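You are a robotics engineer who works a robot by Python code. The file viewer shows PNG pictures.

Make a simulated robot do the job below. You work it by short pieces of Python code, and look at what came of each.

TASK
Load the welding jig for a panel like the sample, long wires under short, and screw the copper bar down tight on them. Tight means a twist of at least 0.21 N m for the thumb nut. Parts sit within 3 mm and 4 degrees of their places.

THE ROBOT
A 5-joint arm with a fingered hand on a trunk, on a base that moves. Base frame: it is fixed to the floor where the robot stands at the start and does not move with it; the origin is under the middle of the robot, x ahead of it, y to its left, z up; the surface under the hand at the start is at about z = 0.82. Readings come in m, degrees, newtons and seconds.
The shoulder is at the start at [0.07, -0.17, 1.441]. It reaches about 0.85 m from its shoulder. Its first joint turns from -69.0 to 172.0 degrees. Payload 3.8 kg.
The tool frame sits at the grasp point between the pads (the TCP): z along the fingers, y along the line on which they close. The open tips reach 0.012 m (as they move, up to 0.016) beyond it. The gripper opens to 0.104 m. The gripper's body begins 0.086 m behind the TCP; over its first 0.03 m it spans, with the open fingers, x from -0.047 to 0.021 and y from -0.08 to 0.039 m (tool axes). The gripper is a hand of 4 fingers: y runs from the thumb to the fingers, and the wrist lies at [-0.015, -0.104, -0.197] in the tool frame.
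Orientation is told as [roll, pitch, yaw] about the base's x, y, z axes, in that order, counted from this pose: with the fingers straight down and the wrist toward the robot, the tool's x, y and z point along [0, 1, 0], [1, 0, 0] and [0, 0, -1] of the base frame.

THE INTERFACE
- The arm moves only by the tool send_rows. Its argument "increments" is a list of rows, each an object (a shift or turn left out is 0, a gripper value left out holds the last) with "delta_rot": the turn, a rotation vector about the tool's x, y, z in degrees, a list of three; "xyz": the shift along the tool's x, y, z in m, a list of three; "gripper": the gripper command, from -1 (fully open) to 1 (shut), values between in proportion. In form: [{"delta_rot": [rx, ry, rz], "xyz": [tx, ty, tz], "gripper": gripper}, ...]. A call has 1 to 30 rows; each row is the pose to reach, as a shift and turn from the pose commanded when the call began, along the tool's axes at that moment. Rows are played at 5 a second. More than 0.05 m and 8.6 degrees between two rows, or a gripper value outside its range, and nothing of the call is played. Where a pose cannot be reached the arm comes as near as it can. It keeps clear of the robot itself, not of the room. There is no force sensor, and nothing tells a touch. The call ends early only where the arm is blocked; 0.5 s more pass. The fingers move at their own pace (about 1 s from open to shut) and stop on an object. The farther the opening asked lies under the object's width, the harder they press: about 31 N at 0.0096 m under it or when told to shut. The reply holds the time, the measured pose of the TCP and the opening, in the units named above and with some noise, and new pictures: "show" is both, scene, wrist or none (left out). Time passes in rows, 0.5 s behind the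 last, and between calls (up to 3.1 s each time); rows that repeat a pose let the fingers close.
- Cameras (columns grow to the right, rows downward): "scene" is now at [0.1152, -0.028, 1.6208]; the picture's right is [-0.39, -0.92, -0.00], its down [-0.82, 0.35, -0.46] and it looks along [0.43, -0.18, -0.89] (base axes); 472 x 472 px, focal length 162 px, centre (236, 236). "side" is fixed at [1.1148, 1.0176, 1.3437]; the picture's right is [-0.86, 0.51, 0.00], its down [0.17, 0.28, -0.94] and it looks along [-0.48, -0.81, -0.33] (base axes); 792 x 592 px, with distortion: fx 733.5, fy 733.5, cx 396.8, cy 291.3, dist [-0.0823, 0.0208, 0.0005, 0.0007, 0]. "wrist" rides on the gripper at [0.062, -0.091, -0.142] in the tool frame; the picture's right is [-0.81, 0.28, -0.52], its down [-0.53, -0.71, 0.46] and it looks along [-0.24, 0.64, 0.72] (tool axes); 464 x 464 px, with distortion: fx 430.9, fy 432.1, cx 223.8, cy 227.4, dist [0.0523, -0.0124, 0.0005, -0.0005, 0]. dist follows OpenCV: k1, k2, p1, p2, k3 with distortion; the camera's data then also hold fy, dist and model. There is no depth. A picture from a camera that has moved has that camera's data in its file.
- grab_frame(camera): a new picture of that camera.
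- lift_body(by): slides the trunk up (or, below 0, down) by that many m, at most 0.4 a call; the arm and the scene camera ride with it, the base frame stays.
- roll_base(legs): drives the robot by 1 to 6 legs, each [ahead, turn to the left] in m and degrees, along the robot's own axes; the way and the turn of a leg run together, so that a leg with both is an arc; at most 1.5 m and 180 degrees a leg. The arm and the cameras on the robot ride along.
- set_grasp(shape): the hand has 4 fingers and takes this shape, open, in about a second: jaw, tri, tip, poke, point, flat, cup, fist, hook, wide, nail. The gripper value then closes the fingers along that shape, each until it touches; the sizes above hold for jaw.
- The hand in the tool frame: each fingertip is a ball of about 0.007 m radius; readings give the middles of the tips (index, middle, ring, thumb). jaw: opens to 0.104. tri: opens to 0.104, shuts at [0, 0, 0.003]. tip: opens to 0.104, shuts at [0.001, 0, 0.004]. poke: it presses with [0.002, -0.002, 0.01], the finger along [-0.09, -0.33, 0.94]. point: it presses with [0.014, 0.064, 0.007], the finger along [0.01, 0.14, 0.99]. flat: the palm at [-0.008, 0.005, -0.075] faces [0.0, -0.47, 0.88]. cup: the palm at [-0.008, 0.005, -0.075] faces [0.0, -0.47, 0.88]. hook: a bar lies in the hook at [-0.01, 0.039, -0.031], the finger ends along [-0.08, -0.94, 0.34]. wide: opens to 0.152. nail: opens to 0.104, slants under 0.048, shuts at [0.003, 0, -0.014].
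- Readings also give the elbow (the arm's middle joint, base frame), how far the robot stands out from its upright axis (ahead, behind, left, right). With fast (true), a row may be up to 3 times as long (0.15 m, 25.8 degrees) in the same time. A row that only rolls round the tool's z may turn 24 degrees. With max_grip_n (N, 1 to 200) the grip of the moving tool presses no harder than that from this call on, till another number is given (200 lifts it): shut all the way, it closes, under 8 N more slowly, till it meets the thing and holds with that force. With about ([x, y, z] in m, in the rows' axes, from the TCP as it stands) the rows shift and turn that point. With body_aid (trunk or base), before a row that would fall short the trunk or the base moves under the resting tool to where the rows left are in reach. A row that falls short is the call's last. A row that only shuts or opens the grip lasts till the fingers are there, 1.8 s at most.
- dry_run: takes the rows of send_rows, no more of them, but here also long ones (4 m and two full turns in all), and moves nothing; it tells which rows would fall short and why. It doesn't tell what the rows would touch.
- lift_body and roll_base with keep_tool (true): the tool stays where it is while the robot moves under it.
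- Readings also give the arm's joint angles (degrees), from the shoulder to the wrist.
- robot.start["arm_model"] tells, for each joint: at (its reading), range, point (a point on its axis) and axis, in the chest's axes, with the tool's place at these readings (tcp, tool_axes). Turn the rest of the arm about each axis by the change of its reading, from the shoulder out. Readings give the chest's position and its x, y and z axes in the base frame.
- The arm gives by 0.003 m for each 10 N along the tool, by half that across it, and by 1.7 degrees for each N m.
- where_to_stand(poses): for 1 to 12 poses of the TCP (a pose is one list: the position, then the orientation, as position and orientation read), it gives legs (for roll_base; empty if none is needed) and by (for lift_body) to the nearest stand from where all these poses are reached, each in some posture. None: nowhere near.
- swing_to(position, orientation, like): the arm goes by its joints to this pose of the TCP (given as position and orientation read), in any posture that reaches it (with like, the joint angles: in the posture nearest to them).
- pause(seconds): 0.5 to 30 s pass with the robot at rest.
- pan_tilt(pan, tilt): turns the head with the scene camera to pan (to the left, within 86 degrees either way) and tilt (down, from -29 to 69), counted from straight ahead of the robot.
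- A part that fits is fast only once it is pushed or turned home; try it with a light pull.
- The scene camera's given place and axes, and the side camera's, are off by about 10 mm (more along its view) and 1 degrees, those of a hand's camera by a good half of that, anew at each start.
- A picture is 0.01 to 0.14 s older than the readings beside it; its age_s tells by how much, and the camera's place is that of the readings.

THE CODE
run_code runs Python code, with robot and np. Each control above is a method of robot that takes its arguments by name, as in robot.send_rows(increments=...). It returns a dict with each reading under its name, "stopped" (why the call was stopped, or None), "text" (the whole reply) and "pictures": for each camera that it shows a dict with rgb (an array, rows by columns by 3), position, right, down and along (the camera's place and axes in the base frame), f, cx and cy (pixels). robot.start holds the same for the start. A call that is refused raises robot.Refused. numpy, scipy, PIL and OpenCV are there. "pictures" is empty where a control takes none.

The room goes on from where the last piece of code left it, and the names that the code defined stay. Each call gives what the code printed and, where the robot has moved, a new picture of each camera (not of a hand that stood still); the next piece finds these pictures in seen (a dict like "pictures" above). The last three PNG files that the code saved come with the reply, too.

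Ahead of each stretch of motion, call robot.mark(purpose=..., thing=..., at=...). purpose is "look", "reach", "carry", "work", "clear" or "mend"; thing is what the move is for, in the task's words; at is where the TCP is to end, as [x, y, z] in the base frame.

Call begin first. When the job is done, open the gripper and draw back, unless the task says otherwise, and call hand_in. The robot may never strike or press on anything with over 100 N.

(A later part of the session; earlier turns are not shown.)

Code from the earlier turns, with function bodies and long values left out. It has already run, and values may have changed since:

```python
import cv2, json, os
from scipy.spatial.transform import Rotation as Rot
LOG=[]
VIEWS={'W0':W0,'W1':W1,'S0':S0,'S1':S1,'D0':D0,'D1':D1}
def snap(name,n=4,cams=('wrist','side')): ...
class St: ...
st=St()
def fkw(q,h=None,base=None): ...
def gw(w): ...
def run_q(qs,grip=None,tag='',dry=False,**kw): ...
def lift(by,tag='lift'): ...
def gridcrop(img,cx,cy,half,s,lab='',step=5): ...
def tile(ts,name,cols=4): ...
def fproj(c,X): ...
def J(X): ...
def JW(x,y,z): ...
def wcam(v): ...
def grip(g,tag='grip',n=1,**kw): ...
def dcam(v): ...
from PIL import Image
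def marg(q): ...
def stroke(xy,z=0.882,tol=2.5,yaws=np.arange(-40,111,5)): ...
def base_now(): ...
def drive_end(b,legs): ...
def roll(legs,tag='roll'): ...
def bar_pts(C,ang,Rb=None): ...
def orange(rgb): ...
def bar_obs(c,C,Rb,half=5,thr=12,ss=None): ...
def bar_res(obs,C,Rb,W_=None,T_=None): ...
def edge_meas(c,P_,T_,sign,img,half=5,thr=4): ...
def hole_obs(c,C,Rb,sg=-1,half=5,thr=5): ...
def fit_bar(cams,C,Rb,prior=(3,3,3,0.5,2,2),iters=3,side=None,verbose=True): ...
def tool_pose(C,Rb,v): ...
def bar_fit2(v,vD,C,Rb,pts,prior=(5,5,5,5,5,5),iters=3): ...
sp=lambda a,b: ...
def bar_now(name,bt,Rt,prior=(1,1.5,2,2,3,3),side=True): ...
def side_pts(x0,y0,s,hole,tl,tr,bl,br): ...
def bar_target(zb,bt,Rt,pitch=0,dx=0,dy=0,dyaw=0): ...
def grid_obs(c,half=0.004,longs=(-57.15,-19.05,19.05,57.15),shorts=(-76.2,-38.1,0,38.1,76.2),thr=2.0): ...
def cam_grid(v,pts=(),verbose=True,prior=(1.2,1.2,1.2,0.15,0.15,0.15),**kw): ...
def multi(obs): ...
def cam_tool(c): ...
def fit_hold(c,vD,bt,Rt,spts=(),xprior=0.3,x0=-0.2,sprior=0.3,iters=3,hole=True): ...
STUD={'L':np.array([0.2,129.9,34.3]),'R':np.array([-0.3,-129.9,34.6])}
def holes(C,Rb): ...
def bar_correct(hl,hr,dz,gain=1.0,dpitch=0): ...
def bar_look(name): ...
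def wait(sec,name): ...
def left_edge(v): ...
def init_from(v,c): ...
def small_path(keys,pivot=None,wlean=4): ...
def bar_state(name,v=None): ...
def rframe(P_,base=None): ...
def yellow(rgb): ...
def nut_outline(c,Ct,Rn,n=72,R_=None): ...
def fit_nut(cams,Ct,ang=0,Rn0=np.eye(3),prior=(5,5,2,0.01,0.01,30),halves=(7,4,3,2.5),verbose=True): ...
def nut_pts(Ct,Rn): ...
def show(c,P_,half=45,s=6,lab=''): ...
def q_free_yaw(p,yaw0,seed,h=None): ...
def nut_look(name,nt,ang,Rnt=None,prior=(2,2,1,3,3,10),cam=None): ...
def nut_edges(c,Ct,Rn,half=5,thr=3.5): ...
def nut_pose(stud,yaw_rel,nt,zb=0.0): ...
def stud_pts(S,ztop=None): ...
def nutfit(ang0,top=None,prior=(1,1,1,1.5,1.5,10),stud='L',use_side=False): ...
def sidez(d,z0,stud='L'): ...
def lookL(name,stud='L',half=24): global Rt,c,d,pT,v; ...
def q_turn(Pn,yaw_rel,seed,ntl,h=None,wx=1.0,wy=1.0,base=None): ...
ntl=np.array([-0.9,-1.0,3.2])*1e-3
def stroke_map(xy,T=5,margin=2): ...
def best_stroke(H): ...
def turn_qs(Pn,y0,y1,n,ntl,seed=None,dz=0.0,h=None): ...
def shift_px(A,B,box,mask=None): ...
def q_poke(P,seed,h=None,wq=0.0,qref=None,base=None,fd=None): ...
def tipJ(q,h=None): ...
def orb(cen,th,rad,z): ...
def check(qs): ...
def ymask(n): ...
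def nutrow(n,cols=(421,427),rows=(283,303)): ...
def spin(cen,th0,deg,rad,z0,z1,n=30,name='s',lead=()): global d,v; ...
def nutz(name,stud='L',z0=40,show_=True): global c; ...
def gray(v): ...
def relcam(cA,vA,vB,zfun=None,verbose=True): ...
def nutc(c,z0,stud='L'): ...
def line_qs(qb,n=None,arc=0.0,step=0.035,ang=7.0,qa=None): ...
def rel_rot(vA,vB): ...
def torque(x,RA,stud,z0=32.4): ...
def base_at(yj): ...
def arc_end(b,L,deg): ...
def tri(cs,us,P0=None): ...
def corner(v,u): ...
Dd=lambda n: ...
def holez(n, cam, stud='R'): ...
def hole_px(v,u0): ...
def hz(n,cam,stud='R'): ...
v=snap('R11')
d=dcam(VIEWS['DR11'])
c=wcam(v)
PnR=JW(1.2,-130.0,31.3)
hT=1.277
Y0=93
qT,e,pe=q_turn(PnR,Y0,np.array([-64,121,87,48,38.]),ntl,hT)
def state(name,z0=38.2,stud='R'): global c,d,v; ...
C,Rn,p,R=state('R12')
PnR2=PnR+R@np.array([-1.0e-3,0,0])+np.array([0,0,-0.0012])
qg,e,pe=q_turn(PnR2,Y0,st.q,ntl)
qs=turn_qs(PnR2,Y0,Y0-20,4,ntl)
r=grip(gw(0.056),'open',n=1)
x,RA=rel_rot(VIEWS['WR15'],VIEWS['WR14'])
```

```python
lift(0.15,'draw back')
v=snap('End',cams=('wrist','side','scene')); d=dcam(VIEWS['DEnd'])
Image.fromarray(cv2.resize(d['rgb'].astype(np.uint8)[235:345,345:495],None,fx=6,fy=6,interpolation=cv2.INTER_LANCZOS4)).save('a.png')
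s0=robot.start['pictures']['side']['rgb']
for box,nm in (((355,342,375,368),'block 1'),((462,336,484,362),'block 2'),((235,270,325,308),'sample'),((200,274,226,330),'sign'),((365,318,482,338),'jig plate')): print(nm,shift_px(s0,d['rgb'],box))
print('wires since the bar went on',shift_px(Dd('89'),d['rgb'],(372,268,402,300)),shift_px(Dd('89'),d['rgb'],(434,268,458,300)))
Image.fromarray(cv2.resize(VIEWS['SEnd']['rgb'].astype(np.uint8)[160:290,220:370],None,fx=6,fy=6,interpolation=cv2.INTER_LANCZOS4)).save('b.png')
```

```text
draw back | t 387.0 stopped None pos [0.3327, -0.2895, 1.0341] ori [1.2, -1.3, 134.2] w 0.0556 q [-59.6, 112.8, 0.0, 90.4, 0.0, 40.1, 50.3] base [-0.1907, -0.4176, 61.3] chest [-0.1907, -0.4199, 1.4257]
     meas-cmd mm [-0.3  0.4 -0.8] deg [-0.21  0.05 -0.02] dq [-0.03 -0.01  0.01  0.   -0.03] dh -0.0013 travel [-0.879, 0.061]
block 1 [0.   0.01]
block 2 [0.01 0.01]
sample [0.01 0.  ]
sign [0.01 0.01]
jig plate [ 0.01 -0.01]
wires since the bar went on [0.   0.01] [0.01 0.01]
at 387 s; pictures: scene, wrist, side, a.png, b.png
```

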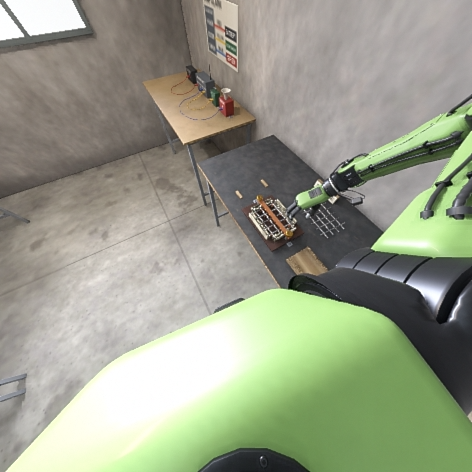

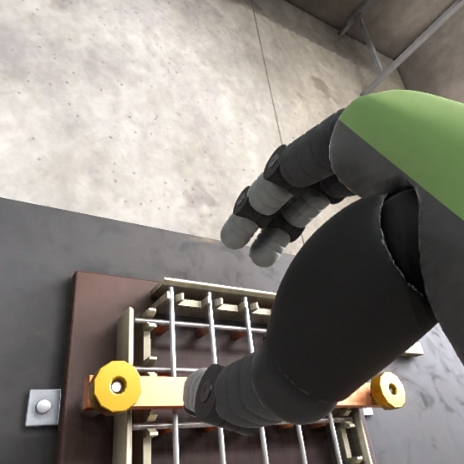

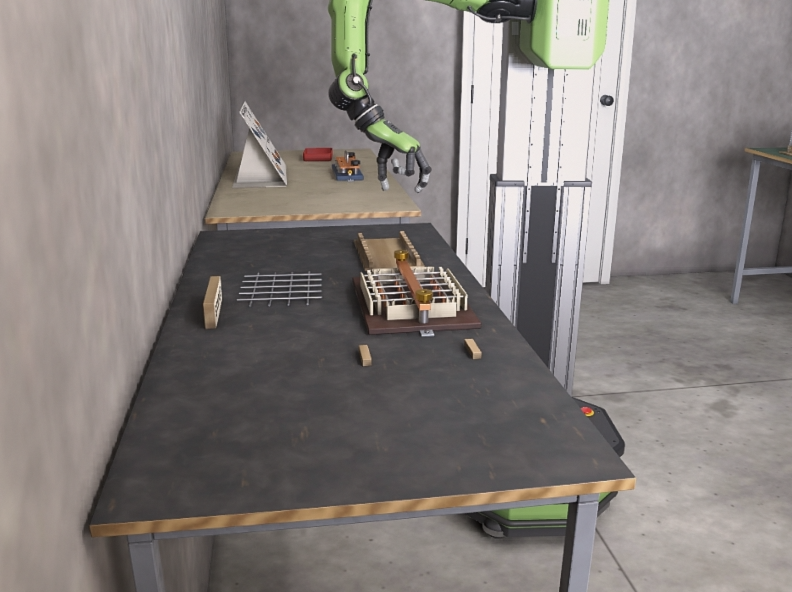

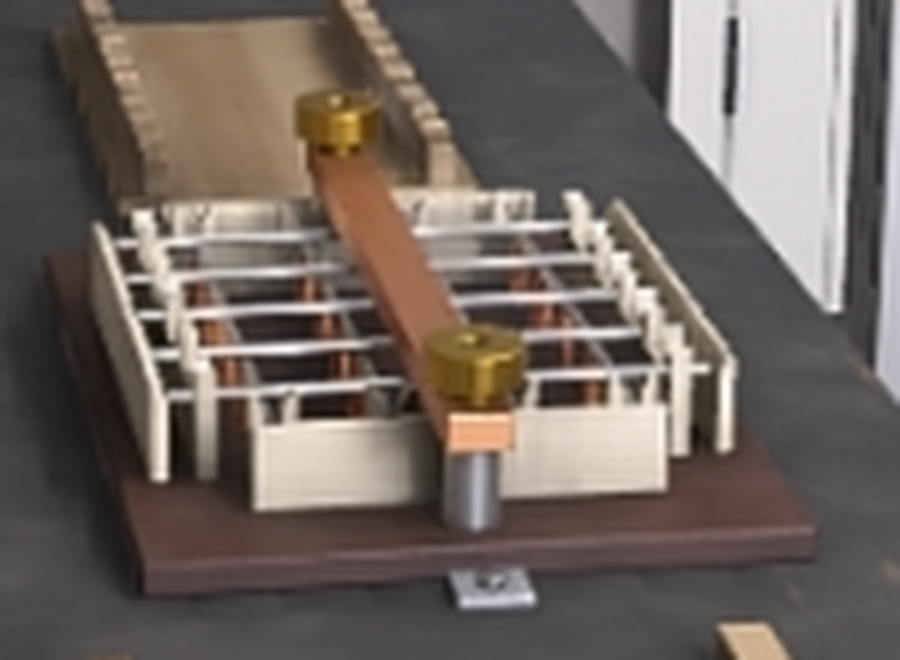

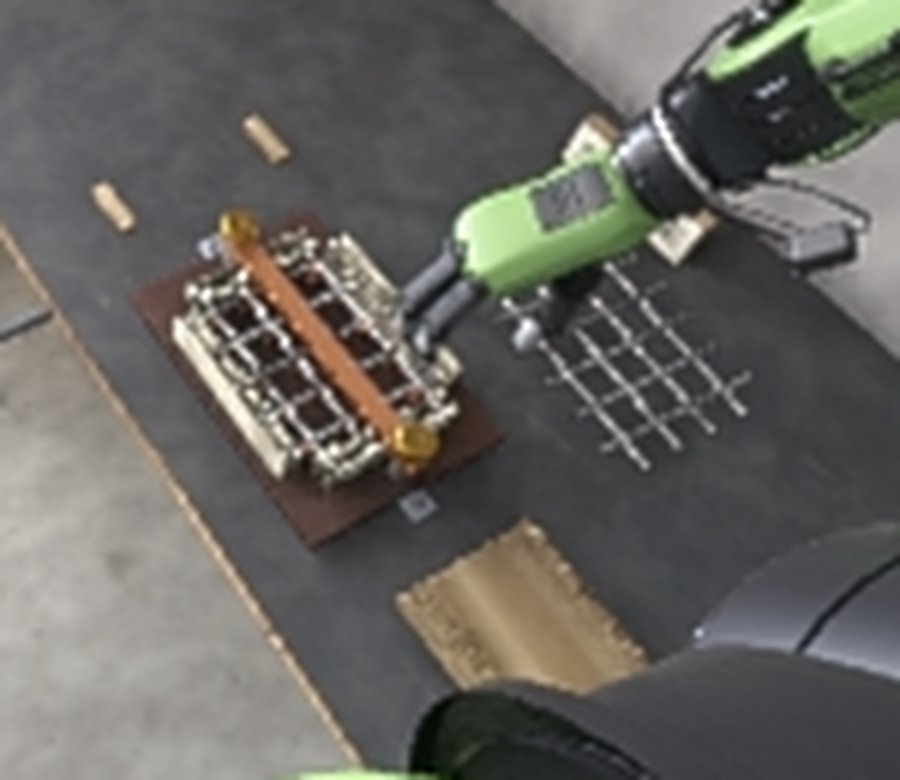

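```python
def ov(n,s=3,box=None):
    v=VIEWS['W'+n]; c=cam_grid(v,prior=(1.5,1.5,0.5,0.1,0.1,0.15)); x0,y0,x1,y1=box
    im=cv2.resize(v['rgb'].astype(np.uint8)[y0:y1,x0:x1],None,fx=s,fy=s,interpolation=cv2.INTER_CUBIC)
    for x in (-57.15,-19.05,19.05,57.15):
        for u in fproj(c,[JW(x,y,2) for y in np.arange(-110,111,10)]): cv2.circle(im,tuple(((u-[x0,y0]+.5)*s).astype(int)),2,(255,0,0),-1)
    for y in (-76.2,-38.1,0,38.1,76.2):
        for u in fproj(c,[JW(x,y,6) for x in np.arange(-90,91,10)]): cv2.circle(im,tuple(((u-[x0,y0]+.5)*s).astype(int)),2,(0,160,255),-1)
    return im
Image.fromarray(ov('End',3,(100,260,420,464))).save('a.png')
Image.fromarray(ov('R11',3,(50,160,380,464))).save('b.png')
Image.fromarray(ov('R0',3,(130,300,464,464))).save('c.png')
```

```text
cam [-1.24 -0.07 -0.12 -0.12 -0.13  0.1 ] wires {('L', -57.15): -0.01, ('L', -19.05): 0.6, ('L', 19.05): -1.36, ('S', -76.2): 0.13, ('S', -38.1): -0.31, ('S', 0): 0.02, ('S', 38.1): 0.11, ('S', 76.2): -0.04} 114
  cam [-1.34  0.46  0.11 -0.11  0.03 -0.25] wires {('L', -57.15): -0.31, ('L', -19.05): 0.14, ('L', 19.05): 0.04, ('S', -76.2): 0.09, ('S', -38.1): -0.37, ('S', 0): 0.18, ('S', 38.1): -0.3, ('S', 76.2): 0.24} 140
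  cam [ 0.38 -0.17 -0.39 -0.05 -0.05 -0.03] wires {('L', -57.15): 0.31, ('L', -19.05): 0.1, ('L', 19.05): -2.05, ('S', 38.1): 0.04, ('S', 76.2): -0.03} 62
at 387 s; pictures: a.png, b.png, c.png
```

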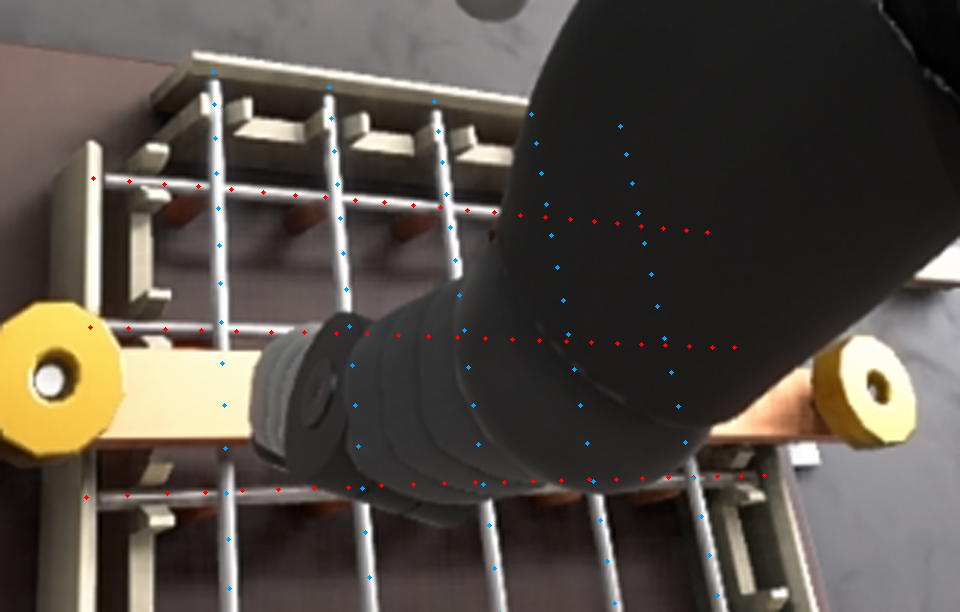

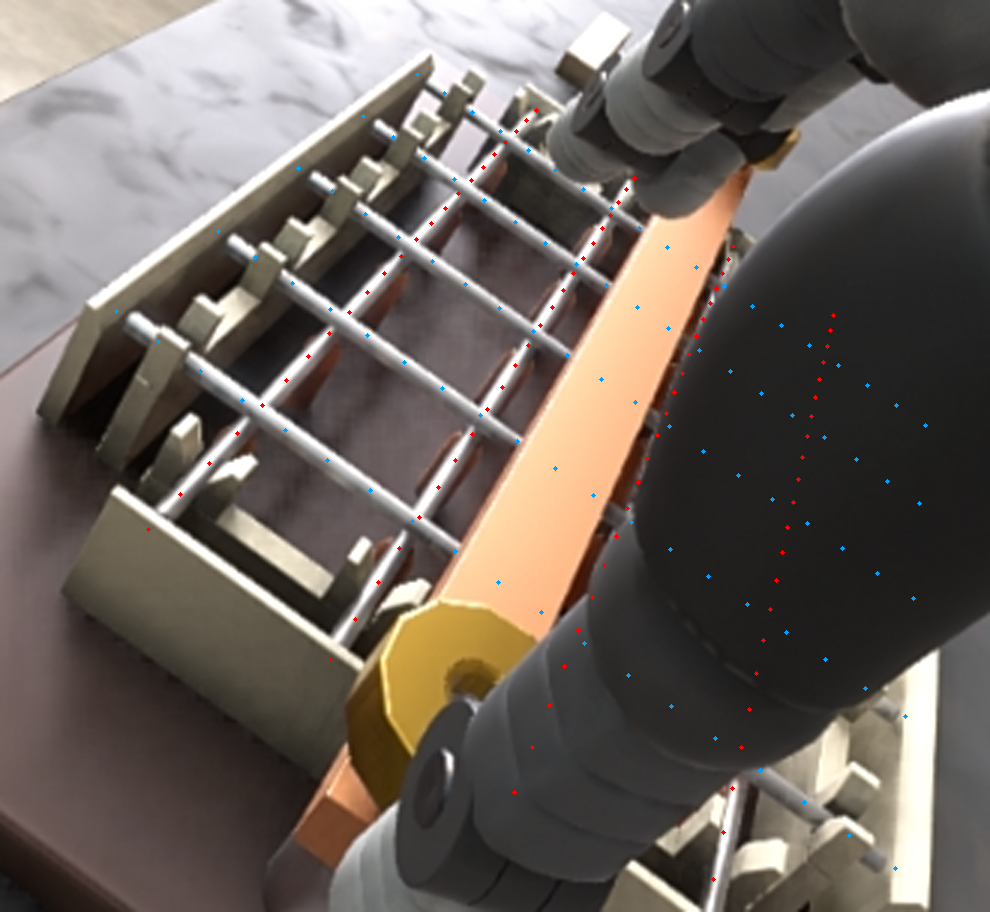

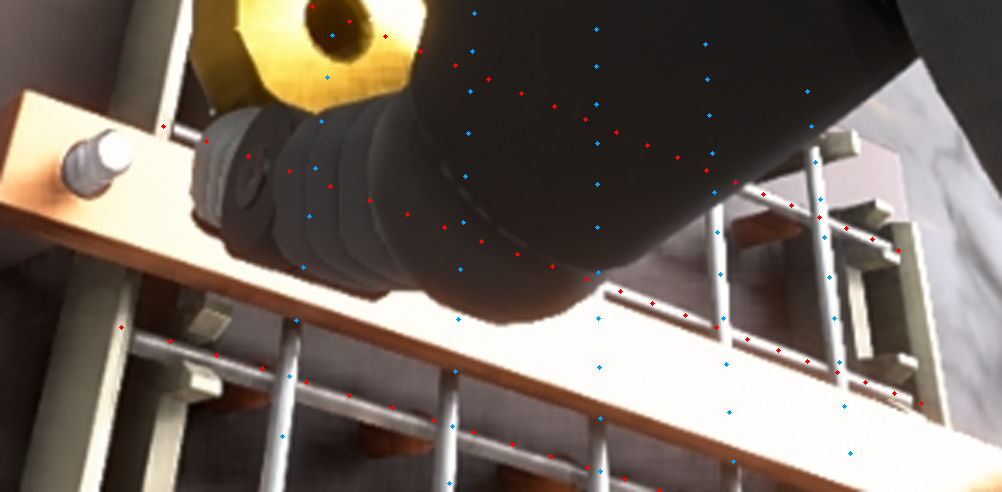

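Request:
hand_in()

```text
Handed in.
```

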